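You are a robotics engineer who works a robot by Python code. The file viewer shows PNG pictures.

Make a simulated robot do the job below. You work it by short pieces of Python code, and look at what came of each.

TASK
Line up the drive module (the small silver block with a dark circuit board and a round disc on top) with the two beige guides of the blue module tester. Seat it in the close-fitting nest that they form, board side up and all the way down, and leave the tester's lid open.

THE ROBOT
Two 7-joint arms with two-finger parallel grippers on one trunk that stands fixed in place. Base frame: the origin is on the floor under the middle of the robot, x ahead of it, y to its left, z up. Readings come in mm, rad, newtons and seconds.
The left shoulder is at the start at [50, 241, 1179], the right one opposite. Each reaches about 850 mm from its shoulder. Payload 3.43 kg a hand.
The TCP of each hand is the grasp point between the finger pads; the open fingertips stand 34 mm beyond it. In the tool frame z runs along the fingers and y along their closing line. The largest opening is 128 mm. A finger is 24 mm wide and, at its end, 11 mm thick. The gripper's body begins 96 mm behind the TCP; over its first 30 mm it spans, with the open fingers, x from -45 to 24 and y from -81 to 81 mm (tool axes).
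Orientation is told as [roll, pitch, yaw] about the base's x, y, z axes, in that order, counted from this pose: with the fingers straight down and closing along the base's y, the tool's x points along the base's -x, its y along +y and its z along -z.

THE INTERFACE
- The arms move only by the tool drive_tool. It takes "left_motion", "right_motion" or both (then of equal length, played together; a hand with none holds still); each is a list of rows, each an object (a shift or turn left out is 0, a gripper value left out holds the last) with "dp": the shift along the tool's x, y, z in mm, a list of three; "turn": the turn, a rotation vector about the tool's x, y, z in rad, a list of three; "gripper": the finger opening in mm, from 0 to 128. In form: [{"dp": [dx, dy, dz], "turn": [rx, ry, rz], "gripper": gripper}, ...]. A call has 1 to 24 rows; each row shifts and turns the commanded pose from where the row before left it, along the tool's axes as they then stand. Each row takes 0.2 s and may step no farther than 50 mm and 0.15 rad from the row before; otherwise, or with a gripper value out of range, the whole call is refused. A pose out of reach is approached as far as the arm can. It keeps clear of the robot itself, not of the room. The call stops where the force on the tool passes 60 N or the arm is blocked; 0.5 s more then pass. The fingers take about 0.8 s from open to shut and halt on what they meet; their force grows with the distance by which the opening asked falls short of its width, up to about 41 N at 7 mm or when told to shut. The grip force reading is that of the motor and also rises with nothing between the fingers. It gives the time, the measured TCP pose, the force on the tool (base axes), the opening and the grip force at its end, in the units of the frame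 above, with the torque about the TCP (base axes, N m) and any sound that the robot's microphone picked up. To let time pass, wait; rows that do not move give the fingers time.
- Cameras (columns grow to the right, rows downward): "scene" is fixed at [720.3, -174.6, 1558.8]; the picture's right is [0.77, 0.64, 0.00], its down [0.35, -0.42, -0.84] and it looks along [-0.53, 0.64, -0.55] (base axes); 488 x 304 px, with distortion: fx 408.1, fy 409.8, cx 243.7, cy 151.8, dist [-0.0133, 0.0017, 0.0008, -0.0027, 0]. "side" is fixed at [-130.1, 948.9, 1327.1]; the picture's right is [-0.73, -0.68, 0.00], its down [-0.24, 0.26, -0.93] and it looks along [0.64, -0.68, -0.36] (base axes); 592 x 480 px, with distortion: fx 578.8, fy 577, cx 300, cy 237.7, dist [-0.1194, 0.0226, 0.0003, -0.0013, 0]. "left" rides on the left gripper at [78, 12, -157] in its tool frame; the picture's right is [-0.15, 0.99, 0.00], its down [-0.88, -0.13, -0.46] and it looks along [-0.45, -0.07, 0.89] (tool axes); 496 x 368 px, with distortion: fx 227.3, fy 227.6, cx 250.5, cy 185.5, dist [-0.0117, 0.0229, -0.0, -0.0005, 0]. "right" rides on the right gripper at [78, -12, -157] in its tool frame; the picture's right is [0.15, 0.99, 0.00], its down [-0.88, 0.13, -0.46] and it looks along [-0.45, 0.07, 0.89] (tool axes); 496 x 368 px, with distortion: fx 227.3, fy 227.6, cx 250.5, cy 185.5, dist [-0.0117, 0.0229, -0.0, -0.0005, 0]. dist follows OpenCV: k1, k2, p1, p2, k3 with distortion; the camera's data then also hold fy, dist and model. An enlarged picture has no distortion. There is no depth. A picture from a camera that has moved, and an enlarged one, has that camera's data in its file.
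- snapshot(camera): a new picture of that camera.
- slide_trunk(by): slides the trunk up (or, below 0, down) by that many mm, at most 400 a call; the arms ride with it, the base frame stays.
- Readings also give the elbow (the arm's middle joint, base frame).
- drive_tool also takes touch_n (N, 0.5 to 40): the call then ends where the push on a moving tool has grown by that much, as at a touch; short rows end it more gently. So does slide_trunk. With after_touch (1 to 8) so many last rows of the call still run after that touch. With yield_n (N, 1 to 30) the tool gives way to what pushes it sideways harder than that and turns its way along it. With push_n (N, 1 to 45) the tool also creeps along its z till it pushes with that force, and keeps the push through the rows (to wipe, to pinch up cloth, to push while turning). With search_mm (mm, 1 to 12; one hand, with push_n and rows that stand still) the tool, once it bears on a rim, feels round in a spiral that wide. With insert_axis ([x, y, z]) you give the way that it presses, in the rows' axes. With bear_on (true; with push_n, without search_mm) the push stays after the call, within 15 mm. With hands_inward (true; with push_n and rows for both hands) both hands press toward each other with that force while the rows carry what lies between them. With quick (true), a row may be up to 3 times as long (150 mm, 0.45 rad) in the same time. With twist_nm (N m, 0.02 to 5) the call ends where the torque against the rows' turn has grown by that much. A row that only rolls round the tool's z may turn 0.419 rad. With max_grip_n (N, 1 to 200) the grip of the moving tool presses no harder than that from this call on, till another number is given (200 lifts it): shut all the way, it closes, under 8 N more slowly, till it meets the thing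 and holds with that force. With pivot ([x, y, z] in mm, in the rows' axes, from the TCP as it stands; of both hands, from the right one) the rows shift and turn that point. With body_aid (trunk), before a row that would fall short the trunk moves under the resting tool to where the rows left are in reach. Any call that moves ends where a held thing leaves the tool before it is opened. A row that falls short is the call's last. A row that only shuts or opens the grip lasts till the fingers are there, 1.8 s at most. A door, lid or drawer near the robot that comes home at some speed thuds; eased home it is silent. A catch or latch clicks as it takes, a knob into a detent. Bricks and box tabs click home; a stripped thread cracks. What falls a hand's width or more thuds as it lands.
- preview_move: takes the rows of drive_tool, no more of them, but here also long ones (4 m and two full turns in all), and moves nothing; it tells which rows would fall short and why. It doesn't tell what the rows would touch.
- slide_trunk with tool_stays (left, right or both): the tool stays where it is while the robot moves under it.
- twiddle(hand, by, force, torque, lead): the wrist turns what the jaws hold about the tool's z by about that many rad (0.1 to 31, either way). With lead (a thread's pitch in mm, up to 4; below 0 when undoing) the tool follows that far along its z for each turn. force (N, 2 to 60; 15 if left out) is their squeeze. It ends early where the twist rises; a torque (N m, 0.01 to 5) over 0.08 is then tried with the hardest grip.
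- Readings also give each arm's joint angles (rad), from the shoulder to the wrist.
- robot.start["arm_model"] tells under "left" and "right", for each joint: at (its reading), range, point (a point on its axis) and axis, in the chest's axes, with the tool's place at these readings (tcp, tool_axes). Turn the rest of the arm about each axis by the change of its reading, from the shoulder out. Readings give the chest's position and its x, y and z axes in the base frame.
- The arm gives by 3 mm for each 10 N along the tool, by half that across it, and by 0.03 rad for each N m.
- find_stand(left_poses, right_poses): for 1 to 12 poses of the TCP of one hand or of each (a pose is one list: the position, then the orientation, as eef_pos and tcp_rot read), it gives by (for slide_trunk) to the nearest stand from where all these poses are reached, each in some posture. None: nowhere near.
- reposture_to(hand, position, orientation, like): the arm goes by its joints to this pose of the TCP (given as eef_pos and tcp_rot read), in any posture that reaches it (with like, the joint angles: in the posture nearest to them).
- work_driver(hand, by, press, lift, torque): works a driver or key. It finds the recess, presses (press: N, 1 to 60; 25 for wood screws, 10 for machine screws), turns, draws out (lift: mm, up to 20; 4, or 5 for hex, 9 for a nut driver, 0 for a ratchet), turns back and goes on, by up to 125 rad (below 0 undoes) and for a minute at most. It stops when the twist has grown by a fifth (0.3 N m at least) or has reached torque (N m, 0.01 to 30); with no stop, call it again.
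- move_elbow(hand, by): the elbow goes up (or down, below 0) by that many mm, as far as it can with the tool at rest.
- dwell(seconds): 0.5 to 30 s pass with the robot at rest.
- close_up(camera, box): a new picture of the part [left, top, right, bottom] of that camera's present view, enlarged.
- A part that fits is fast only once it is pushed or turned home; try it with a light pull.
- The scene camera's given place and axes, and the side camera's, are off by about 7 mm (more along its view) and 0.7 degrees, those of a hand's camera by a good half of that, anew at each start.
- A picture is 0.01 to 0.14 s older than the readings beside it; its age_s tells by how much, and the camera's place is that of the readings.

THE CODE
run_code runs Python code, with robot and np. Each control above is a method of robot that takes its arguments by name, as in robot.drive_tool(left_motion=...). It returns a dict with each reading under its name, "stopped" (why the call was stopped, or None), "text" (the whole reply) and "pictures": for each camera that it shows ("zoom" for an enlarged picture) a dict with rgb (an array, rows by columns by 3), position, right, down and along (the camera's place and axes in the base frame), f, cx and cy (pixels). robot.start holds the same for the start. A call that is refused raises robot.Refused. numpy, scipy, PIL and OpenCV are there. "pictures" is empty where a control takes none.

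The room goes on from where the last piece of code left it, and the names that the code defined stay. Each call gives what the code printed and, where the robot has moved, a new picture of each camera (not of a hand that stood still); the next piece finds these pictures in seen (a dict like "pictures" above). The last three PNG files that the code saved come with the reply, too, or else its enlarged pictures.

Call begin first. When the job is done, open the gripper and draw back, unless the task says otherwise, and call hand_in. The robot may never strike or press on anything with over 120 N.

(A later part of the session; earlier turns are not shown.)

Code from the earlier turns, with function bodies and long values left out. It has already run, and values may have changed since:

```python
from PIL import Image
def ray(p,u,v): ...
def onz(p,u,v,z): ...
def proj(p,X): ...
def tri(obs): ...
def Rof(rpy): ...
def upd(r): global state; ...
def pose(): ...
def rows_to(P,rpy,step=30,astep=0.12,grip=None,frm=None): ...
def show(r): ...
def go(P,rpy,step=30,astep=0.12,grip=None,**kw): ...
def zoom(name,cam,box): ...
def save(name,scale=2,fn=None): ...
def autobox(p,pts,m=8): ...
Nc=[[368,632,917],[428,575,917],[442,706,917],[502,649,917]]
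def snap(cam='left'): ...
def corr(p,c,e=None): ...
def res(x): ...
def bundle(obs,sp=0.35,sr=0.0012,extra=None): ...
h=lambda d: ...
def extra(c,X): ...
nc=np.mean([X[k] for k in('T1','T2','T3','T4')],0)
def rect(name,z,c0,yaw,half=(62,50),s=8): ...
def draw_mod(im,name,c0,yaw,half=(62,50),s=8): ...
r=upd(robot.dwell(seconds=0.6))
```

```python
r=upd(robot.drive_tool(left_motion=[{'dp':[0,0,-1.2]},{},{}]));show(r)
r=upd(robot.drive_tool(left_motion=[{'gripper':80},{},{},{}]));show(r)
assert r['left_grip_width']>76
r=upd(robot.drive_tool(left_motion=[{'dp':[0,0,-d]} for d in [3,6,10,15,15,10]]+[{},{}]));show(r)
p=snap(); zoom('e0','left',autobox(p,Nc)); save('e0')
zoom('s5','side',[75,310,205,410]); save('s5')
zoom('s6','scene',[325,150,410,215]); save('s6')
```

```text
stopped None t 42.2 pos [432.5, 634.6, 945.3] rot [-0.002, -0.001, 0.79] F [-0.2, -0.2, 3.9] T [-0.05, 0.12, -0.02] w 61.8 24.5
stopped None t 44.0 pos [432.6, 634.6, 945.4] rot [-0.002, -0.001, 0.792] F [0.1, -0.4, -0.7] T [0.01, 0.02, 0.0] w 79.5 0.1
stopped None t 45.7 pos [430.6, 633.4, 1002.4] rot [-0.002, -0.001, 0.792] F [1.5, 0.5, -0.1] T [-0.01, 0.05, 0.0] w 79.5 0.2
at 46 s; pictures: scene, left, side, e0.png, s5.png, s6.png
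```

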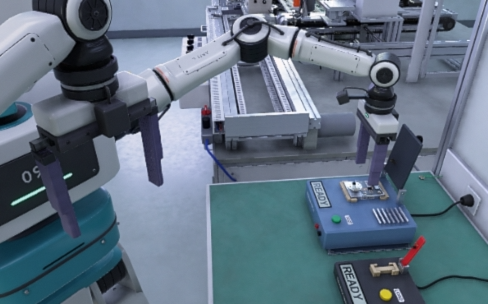

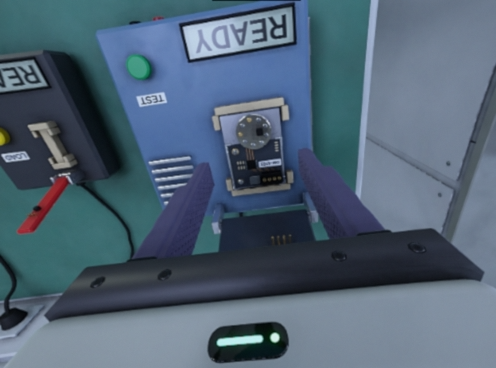

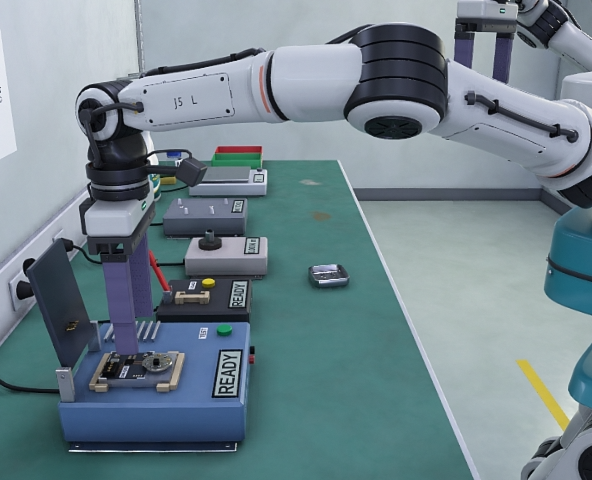

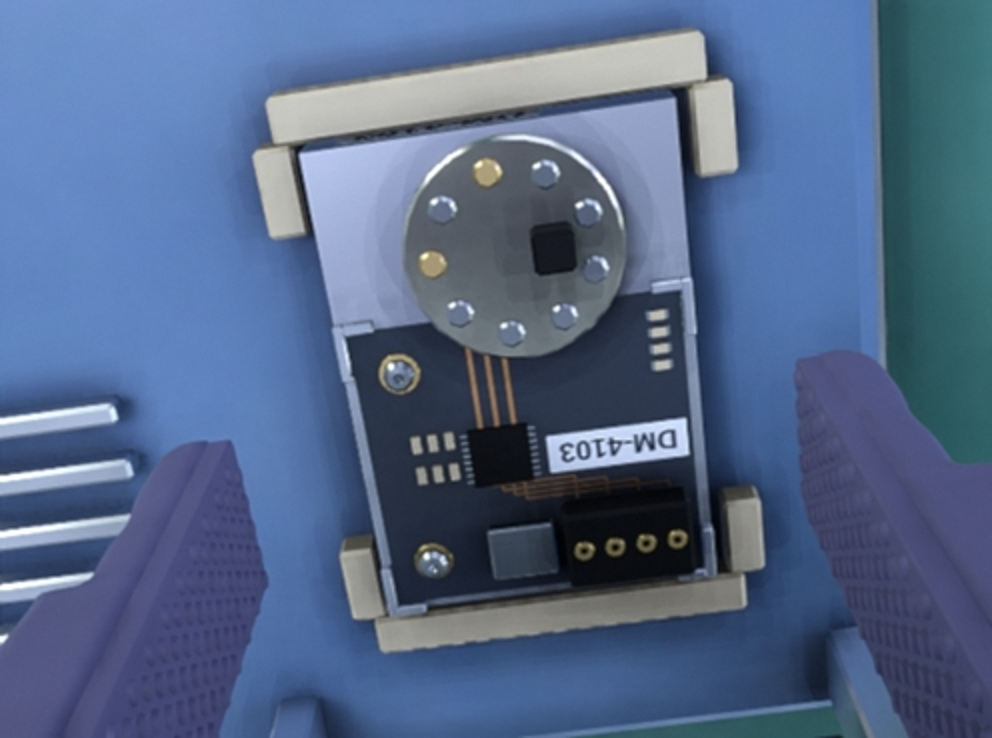

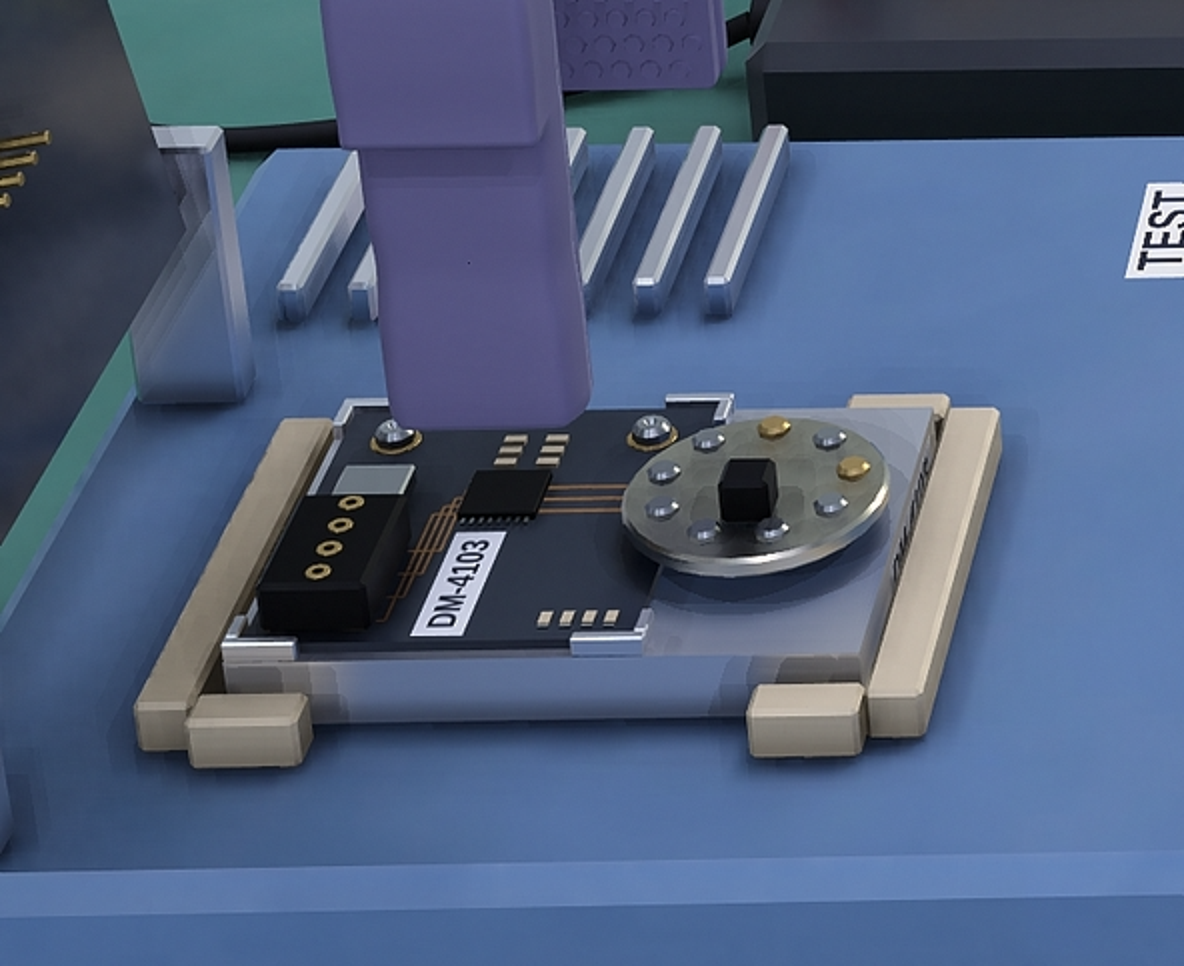

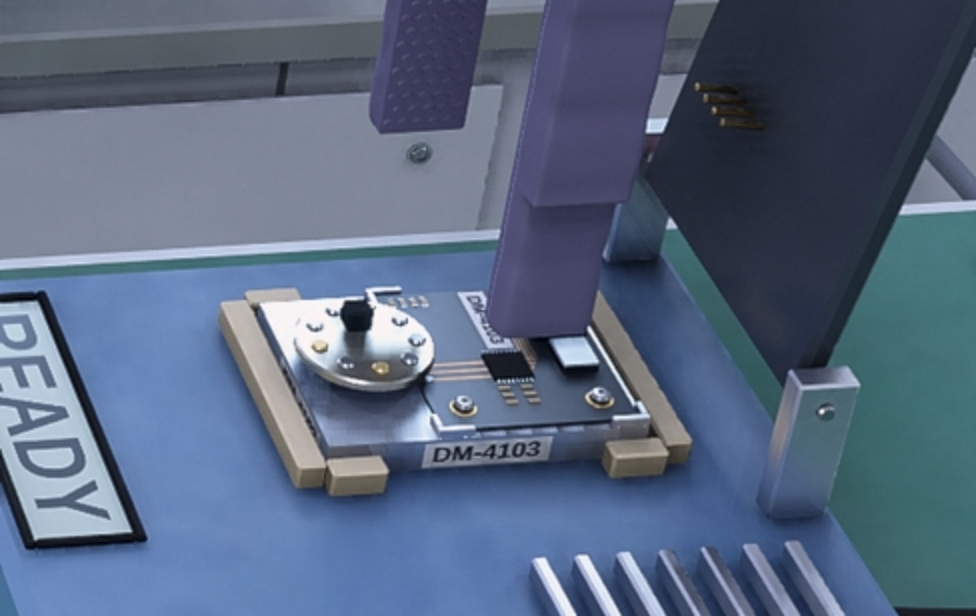

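```python
r=go([400,590,1100],[0,0,0.79],step=20)
r=go([380,500,1200],[0,0,0.3],step=25,grip=128)
r=upd(robot.dwell(seconds=1))
zoom('s5','side',[15,230,275,460]); save('s5')
zoom('s6','scene',[295,115,435,260]); save('s6')
```

```text
stopped None t 47.4 pos [401.3, 590.2, 1100.4] rot [0.0, -0.003, 0.792] F [1.3, 0.0, -0.5] T [0.01, 0.02, -0.02] w 79.5 0.0
stopped None t 49.0 pos [379.3, 500.2, 1200.4] rot [0.003, 0.008, 0.298] F [0.1, -0.4, -0.4] T [0.0, -0.01, -0.04] w 128.5 0.1
at 50 s; pictures: scene, left, side, s5.png, s6.png
```

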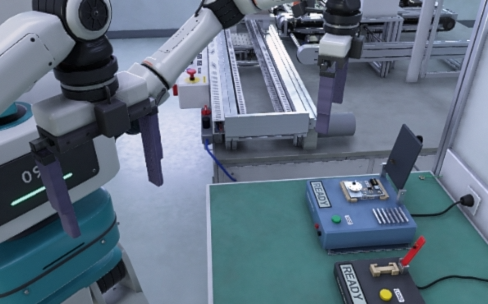

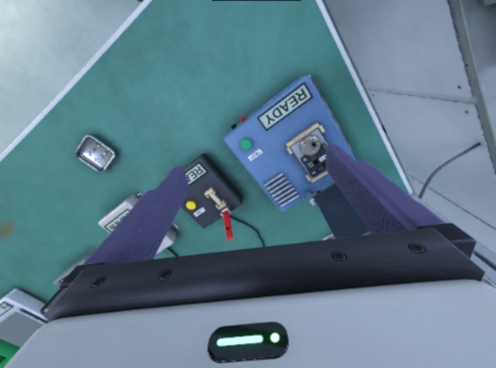

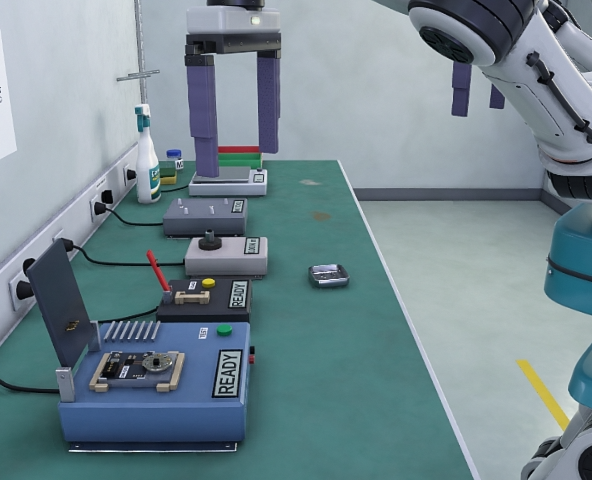

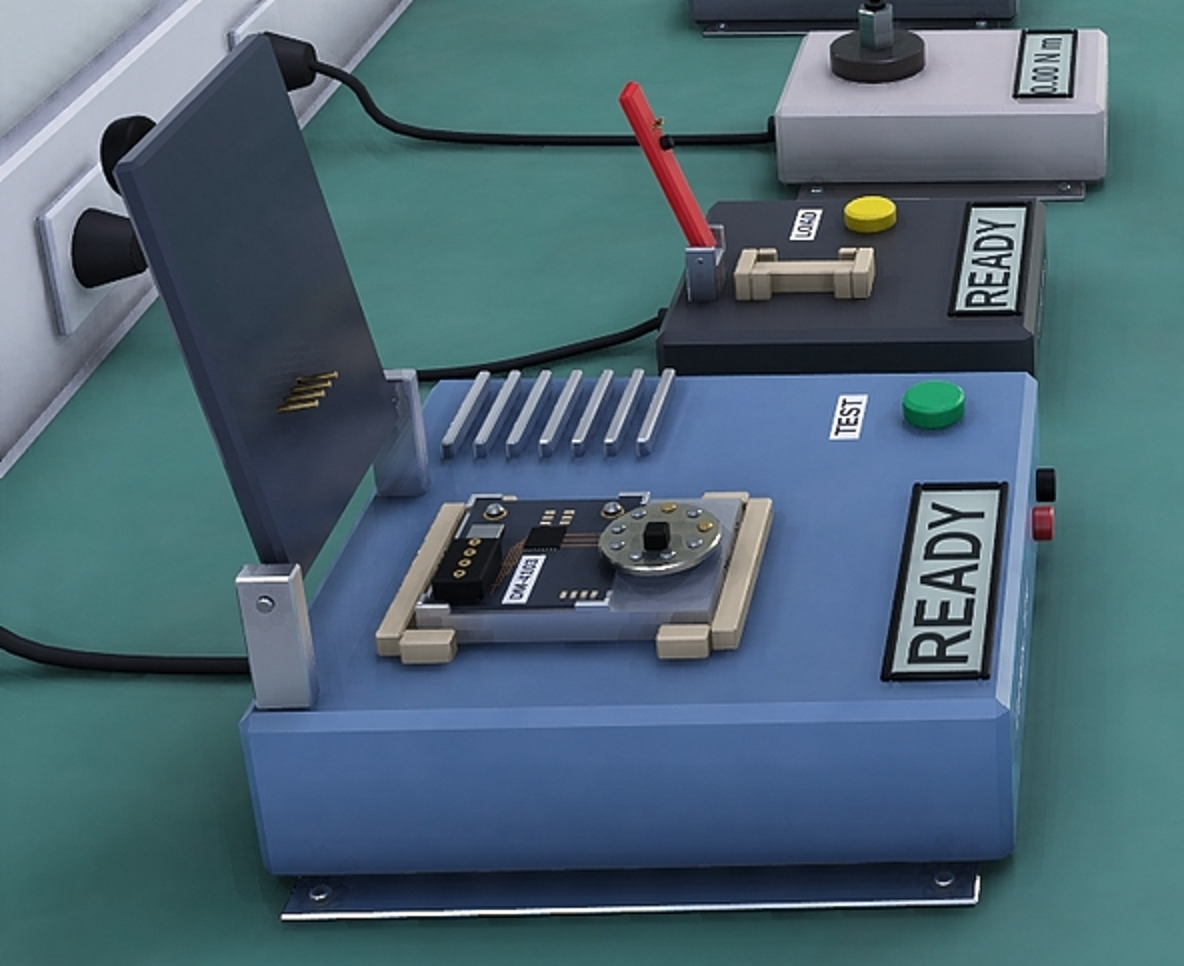

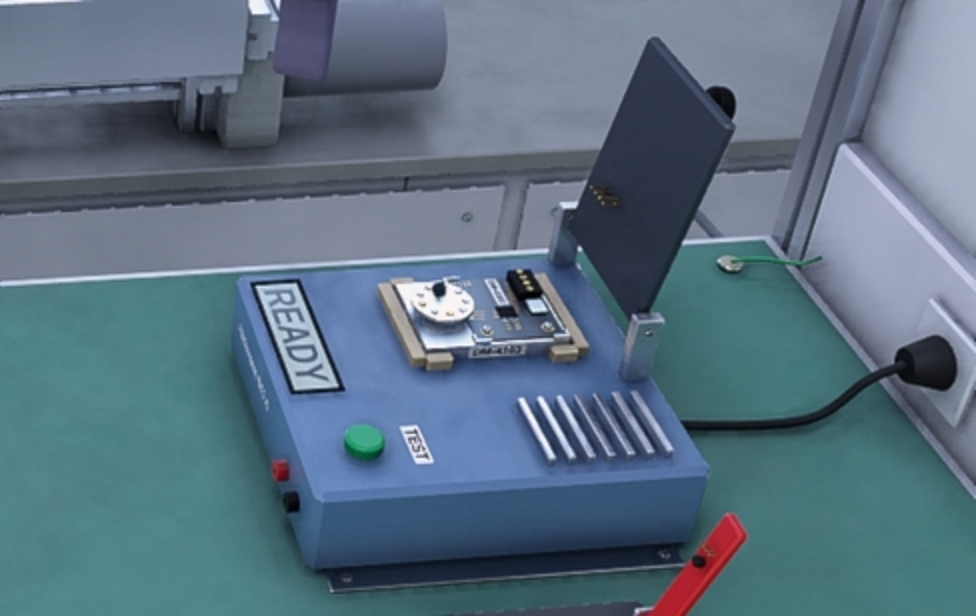

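Request:
hand_in()

```text
Handed in.
```

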